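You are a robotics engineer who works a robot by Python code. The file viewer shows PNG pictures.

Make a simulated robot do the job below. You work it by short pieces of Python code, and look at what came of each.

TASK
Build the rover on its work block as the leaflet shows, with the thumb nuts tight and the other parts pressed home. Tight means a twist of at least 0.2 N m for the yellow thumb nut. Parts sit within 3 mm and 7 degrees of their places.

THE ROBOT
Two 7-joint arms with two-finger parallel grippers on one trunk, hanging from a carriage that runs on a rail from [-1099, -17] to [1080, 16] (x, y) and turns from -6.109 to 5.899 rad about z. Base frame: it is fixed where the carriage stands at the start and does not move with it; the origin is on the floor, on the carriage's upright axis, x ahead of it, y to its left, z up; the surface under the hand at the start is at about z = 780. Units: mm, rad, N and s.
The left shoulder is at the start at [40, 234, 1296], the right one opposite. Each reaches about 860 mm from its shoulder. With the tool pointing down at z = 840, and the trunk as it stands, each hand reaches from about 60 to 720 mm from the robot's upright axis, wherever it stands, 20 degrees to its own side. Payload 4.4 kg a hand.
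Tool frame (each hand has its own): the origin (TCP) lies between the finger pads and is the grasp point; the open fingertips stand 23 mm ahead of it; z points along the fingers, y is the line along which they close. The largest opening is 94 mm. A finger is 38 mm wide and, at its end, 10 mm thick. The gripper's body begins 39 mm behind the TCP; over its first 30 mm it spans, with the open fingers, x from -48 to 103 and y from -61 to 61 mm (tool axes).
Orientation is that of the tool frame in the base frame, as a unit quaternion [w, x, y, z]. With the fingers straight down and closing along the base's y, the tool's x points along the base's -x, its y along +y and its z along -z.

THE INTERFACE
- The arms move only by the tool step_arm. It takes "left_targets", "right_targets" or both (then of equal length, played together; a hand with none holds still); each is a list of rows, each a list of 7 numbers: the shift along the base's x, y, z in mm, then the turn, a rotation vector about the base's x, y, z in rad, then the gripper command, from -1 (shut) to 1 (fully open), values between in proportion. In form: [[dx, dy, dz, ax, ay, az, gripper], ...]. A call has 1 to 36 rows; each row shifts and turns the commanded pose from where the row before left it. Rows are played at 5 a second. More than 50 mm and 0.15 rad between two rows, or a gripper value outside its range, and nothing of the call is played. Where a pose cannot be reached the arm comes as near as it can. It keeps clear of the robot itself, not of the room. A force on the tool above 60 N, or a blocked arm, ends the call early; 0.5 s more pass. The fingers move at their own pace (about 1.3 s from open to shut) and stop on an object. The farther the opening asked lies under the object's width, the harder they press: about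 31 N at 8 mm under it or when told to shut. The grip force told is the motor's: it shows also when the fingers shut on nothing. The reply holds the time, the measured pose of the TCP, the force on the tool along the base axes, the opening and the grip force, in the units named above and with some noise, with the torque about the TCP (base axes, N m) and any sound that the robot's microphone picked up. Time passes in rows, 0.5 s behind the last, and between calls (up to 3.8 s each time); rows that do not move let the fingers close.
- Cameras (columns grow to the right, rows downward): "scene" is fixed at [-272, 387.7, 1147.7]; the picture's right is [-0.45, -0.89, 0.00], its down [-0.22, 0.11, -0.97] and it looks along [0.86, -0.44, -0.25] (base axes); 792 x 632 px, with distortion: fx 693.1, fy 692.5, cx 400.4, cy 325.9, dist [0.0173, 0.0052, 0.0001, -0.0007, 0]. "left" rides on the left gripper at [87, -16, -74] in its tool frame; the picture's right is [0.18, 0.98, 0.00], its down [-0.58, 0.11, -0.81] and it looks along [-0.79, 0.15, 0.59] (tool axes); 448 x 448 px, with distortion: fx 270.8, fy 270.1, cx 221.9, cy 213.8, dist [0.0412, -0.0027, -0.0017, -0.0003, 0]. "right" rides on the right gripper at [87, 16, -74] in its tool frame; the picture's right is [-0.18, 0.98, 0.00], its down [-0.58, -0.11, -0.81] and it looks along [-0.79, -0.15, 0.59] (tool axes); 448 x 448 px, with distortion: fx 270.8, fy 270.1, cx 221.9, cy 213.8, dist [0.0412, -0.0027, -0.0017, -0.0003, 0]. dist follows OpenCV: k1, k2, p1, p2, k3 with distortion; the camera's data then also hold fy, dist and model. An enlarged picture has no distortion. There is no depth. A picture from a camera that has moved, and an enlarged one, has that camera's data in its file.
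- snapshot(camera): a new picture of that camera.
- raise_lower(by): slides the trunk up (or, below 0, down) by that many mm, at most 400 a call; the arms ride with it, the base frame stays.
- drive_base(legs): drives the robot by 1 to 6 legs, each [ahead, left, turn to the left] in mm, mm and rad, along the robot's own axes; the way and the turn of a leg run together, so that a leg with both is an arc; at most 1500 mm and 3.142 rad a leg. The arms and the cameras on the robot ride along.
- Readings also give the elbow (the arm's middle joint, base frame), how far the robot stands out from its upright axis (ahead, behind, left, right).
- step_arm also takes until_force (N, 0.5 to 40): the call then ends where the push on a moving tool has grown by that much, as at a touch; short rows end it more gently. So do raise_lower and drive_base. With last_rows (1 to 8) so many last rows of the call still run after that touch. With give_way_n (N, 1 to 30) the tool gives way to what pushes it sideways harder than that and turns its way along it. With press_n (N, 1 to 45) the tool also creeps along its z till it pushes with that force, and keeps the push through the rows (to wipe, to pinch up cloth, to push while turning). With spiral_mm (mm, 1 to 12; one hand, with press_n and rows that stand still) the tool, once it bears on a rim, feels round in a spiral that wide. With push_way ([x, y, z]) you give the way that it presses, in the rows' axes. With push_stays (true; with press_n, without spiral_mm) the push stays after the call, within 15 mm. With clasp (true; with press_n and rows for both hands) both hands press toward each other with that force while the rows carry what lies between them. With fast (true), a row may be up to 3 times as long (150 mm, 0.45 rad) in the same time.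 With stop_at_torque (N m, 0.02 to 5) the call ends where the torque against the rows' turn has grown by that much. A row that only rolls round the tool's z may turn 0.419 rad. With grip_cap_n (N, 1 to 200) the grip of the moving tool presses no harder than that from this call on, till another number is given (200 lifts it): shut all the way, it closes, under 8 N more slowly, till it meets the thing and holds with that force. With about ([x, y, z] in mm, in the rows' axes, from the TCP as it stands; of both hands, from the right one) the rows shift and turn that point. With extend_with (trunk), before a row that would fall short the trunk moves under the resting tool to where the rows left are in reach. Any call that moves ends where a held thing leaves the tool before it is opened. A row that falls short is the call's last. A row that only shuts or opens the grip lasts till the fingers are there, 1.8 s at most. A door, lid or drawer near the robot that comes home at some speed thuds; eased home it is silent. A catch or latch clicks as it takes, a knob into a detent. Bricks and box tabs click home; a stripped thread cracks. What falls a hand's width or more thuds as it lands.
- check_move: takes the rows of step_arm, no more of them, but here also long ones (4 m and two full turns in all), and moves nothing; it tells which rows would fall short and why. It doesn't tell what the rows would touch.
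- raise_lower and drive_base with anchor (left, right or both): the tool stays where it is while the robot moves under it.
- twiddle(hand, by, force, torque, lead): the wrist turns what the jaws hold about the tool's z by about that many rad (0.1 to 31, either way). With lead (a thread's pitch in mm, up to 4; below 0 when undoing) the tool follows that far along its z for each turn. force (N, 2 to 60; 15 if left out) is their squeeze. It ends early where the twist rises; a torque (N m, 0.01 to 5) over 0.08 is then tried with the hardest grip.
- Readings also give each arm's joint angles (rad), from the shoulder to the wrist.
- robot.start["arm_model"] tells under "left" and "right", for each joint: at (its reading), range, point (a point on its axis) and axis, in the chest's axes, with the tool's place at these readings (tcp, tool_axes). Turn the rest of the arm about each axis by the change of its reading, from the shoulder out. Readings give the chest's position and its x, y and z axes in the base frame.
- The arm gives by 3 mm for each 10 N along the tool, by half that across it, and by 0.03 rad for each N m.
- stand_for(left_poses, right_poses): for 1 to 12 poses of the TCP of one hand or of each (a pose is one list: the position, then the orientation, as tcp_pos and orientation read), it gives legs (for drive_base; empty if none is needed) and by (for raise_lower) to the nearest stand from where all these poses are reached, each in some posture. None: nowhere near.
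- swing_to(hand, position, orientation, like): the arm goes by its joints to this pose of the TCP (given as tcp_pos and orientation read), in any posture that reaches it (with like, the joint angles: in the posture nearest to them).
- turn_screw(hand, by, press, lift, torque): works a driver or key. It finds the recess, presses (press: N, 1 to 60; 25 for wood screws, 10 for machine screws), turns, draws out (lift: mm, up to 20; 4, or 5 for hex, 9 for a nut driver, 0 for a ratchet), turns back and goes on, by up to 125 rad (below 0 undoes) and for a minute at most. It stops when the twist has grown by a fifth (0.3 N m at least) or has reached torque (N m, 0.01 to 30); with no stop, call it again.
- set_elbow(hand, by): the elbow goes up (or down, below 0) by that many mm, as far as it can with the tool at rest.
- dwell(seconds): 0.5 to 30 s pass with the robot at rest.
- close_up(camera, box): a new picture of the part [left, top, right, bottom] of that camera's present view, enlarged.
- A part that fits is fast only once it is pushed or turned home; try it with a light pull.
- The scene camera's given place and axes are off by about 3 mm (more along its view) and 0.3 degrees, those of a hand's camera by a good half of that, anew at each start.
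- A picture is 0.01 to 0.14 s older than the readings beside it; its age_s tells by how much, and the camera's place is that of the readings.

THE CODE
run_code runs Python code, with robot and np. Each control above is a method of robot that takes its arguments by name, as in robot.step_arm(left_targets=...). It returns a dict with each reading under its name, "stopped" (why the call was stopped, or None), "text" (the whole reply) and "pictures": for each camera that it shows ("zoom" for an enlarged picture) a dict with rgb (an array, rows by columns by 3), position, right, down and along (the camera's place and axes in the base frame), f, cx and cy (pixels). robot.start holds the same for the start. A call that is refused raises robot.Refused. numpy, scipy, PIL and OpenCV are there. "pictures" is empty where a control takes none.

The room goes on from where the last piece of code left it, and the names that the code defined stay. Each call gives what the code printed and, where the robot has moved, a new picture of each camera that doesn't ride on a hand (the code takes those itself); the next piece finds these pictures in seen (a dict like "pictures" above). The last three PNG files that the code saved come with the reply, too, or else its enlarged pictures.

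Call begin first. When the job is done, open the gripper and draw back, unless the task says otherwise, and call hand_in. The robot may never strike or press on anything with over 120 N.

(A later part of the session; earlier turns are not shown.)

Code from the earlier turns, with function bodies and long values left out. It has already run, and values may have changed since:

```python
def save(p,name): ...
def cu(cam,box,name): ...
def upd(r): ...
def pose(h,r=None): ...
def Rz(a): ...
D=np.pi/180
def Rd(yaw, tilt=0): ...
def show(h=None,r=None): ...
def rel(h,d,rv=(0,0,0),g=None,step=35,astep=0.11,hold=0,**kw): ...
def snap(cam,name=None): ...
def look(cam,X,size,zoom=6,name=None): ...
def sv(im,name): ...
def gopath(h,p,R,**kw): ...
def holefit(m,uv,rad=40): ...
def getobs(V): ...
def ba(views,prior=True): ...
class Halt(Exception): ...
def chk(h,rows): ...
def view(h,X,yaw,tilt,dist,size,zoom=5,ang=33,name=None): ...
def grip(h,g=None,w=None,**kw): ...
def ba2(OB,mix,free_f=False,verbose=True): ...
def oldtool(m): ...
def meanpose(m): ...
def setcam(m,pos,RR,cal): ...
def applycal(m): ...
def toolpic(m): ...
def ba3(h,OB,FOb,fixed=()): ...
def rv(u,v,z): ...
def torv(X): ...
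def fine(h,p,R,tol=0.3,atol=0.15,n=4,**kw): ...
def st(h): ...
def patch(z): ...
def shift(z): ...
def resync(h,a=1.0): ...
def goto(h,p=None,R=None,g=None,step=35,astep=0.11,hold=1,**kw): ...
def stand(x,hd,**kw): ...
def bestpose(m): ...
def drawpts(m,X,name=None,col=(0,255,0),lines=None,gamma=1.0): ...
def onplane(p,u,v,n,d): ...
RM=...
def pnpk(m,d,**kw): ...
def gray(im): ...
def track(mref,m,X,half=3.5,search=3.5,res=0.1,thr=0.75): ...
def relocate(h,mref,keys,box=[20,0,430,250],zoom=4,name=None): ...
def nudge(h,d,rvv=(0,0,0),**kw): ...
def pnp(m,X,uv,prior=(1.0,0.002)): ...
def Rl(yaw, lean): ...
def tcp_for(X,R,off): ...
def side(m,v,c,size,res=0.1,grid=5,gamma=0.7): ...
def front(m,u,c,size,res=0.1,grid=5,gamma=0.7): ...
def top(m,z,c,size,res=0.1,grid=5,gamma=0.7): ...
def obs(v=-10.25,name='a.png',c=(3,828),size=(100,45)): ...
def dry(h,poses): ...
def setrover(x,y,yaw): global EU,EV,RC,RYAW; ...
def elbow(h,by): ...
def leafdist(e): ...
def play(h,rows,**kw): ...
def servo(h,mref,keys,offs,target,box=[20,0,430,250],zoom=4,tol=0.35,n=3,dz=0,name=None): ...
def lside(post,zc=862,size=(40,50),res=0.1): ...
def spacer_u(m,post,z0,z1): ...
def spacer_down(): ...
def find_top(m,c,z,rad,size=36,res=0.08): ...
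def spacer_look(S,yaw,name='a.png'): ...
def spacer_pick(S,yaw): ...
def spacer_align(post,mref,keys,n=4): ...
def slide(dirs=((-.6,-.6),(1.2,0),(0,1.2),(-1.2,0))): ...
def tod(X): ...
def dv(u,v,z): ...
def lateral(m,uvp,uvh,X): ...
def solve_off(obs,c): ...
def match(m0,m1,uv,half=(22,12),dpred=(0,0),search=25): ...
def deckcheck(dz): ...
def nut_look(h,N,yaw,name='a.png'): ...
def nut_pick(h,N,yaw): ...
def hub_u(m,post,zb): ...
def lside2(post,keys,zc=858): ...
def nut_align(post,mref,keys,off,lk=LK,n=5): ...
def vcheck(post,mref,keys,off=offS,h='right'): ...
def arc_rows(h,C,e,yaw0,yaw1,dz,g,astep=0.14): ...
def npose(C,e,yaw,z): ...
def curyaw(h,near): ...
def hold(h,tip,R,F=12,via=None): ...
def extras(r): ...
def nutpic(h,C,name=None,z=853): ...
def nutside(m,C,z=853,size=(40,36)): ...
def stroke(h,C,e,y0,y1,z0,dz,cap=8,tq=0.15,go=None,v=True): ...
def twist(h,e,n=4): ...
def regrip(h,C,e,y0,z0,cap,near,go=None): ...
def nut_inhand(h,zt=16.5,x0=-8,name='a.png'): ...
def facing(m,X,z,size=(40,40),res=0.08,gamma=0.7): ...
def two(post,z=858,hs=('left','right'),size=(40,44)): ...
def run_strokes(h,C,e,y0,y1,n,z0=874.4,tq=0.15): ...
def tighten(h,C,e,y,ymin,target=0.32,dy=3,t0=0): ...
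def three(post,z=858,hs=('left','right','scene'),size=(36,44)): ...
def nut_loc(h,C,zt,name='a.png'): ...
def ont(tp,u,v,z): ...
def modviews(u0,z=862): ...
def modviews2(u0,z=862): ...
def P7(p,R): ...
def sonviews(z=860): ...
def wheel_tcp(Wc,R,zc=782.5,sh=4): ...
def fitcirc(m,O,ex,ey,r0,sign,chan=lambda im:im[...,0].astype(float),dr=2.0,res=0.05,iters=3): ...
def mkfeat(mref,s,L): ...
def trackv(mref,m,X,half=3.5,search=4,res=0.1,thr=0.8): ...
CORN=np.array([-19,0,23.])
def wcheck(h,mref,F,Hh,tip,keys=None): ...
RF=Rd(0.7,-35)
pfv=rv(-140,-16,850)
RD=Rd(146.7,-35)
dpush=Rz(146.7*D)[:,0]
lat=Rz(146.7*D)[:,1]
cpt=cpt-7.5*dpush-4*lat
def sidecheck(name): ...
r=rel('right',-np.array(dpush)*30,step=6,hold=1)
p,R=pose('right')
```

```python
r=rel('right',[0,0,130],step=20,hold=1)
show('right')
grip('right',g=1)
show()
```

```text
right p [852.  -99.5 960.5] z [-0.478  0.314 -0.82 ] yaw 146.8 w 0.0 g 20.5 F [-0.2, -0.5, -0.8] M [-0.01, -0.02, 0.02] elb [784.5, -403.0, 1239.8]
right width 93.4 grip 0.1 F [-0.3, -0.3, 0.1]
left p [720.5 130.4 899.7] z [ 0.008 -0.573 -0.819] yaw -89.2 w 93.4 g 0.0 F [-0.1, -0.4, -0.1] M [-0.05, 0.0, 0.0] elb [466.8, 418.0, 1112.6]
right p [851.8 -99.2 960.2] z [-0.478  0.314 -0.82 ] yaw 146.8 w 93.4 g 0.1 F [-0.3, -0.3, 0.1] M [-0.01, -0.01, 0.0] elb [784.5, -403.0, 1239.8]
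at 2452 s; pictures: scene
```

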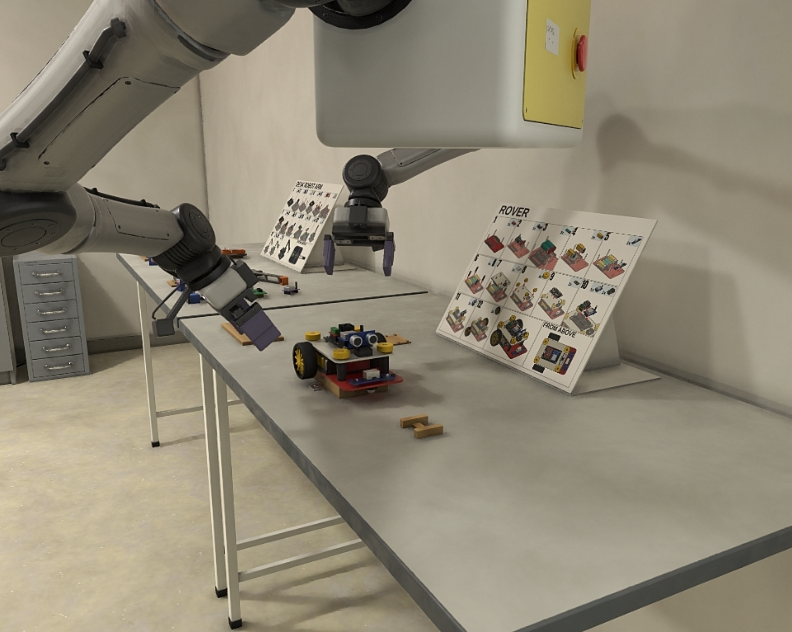

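```python
a=cu('scene',[285,305,415,409],'a.png')
b=snap('left','b.png')
c=snap('right','c.png')
```

```text
at 2452 s; pictures: a.png, b.png, c.png
```

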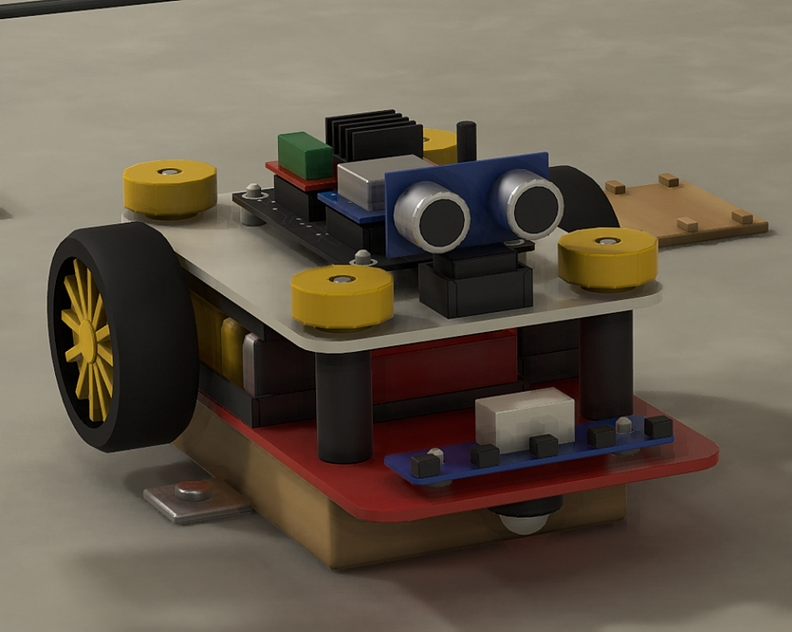

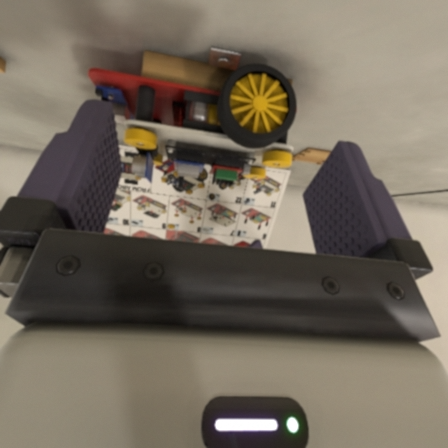

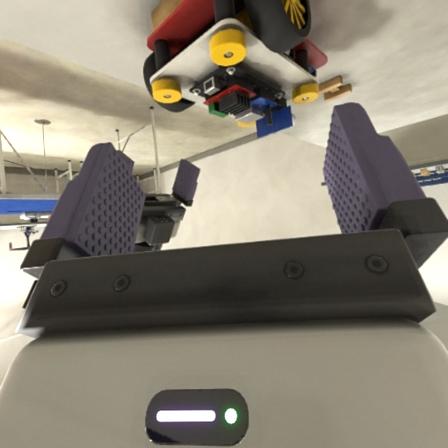

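```python
from PIL import Image
a=cu('left',[155,120,275,200],'a.png')
Image.open('a.png').rotate(180).save('a.png')
b=cu('right',[180,55,300,145],'b.png')
Image.open('b.png').rotate(180).save('b.png')
c=cu('scene',[318,318,385,362],'c.png')
```

```text
at 2452 s; pictures: a.png, b.png, c.png
```

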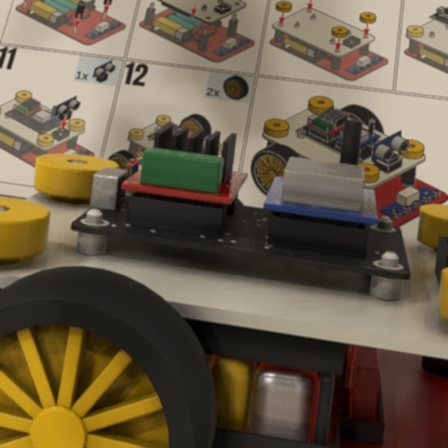

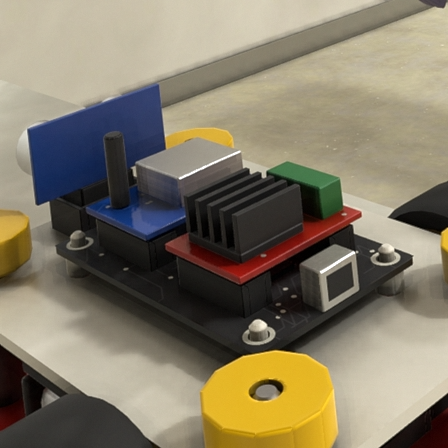

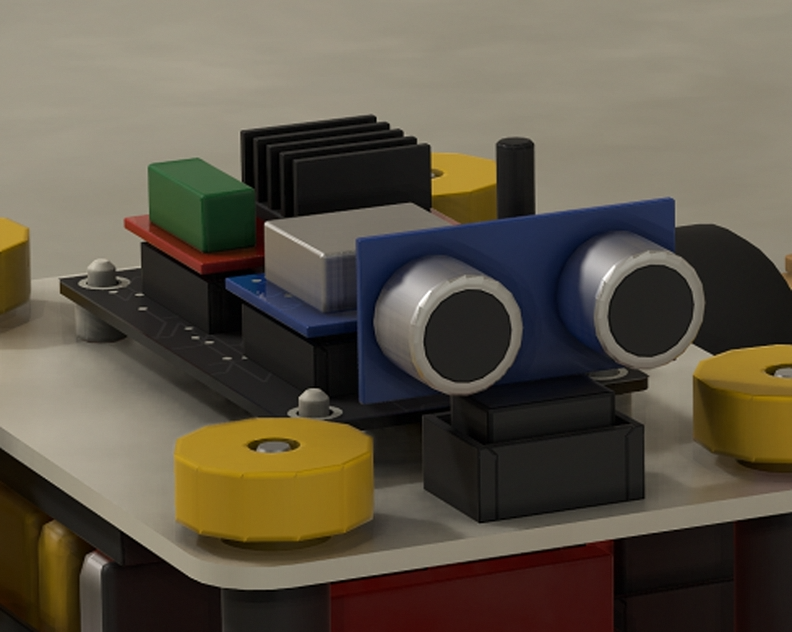

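```python
r=rel('left',[0,45,70],step=20,hold=2)
show()
```

```text
left p [721.7 176.5 970.4] z [ 0.008 -0.573 -0.819] yaw -89.2 w 93.4 g 0.1 F [0.9, -0.5, -0.7] M [0.02, -0.01, -0.01] elb [457.4, 457.7, 1149.3]
right p [851.8 -99.4 960.2] z [-0.478  0.314 -0.82 ] yaw 146.8 w 93.4 g 0.0 F [-0.9, -0.1, -0.5] M [-0.03, -0.01, 0.0] elb [784.5, -403.0, 1239.8]
at 2454 s; pictures: scene
```

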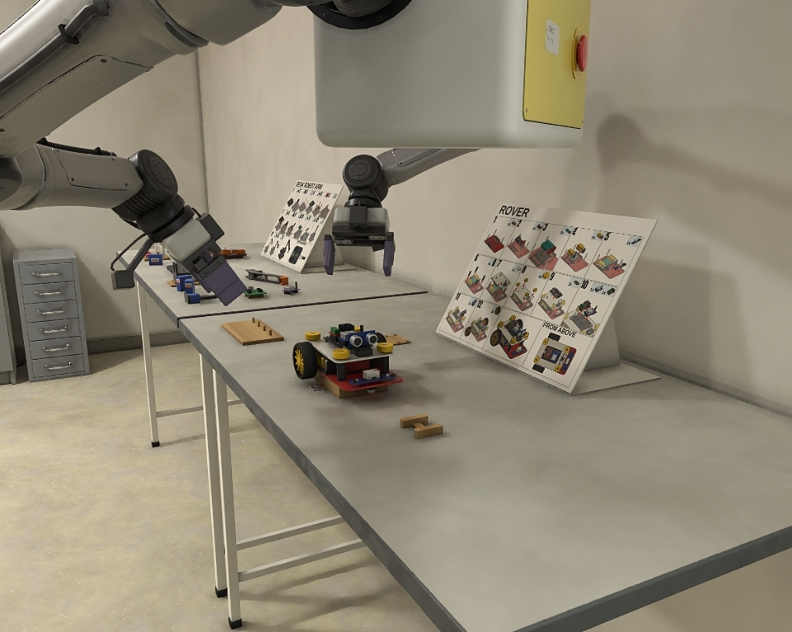

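Request:
hand_in()

```text
Handed in.
```

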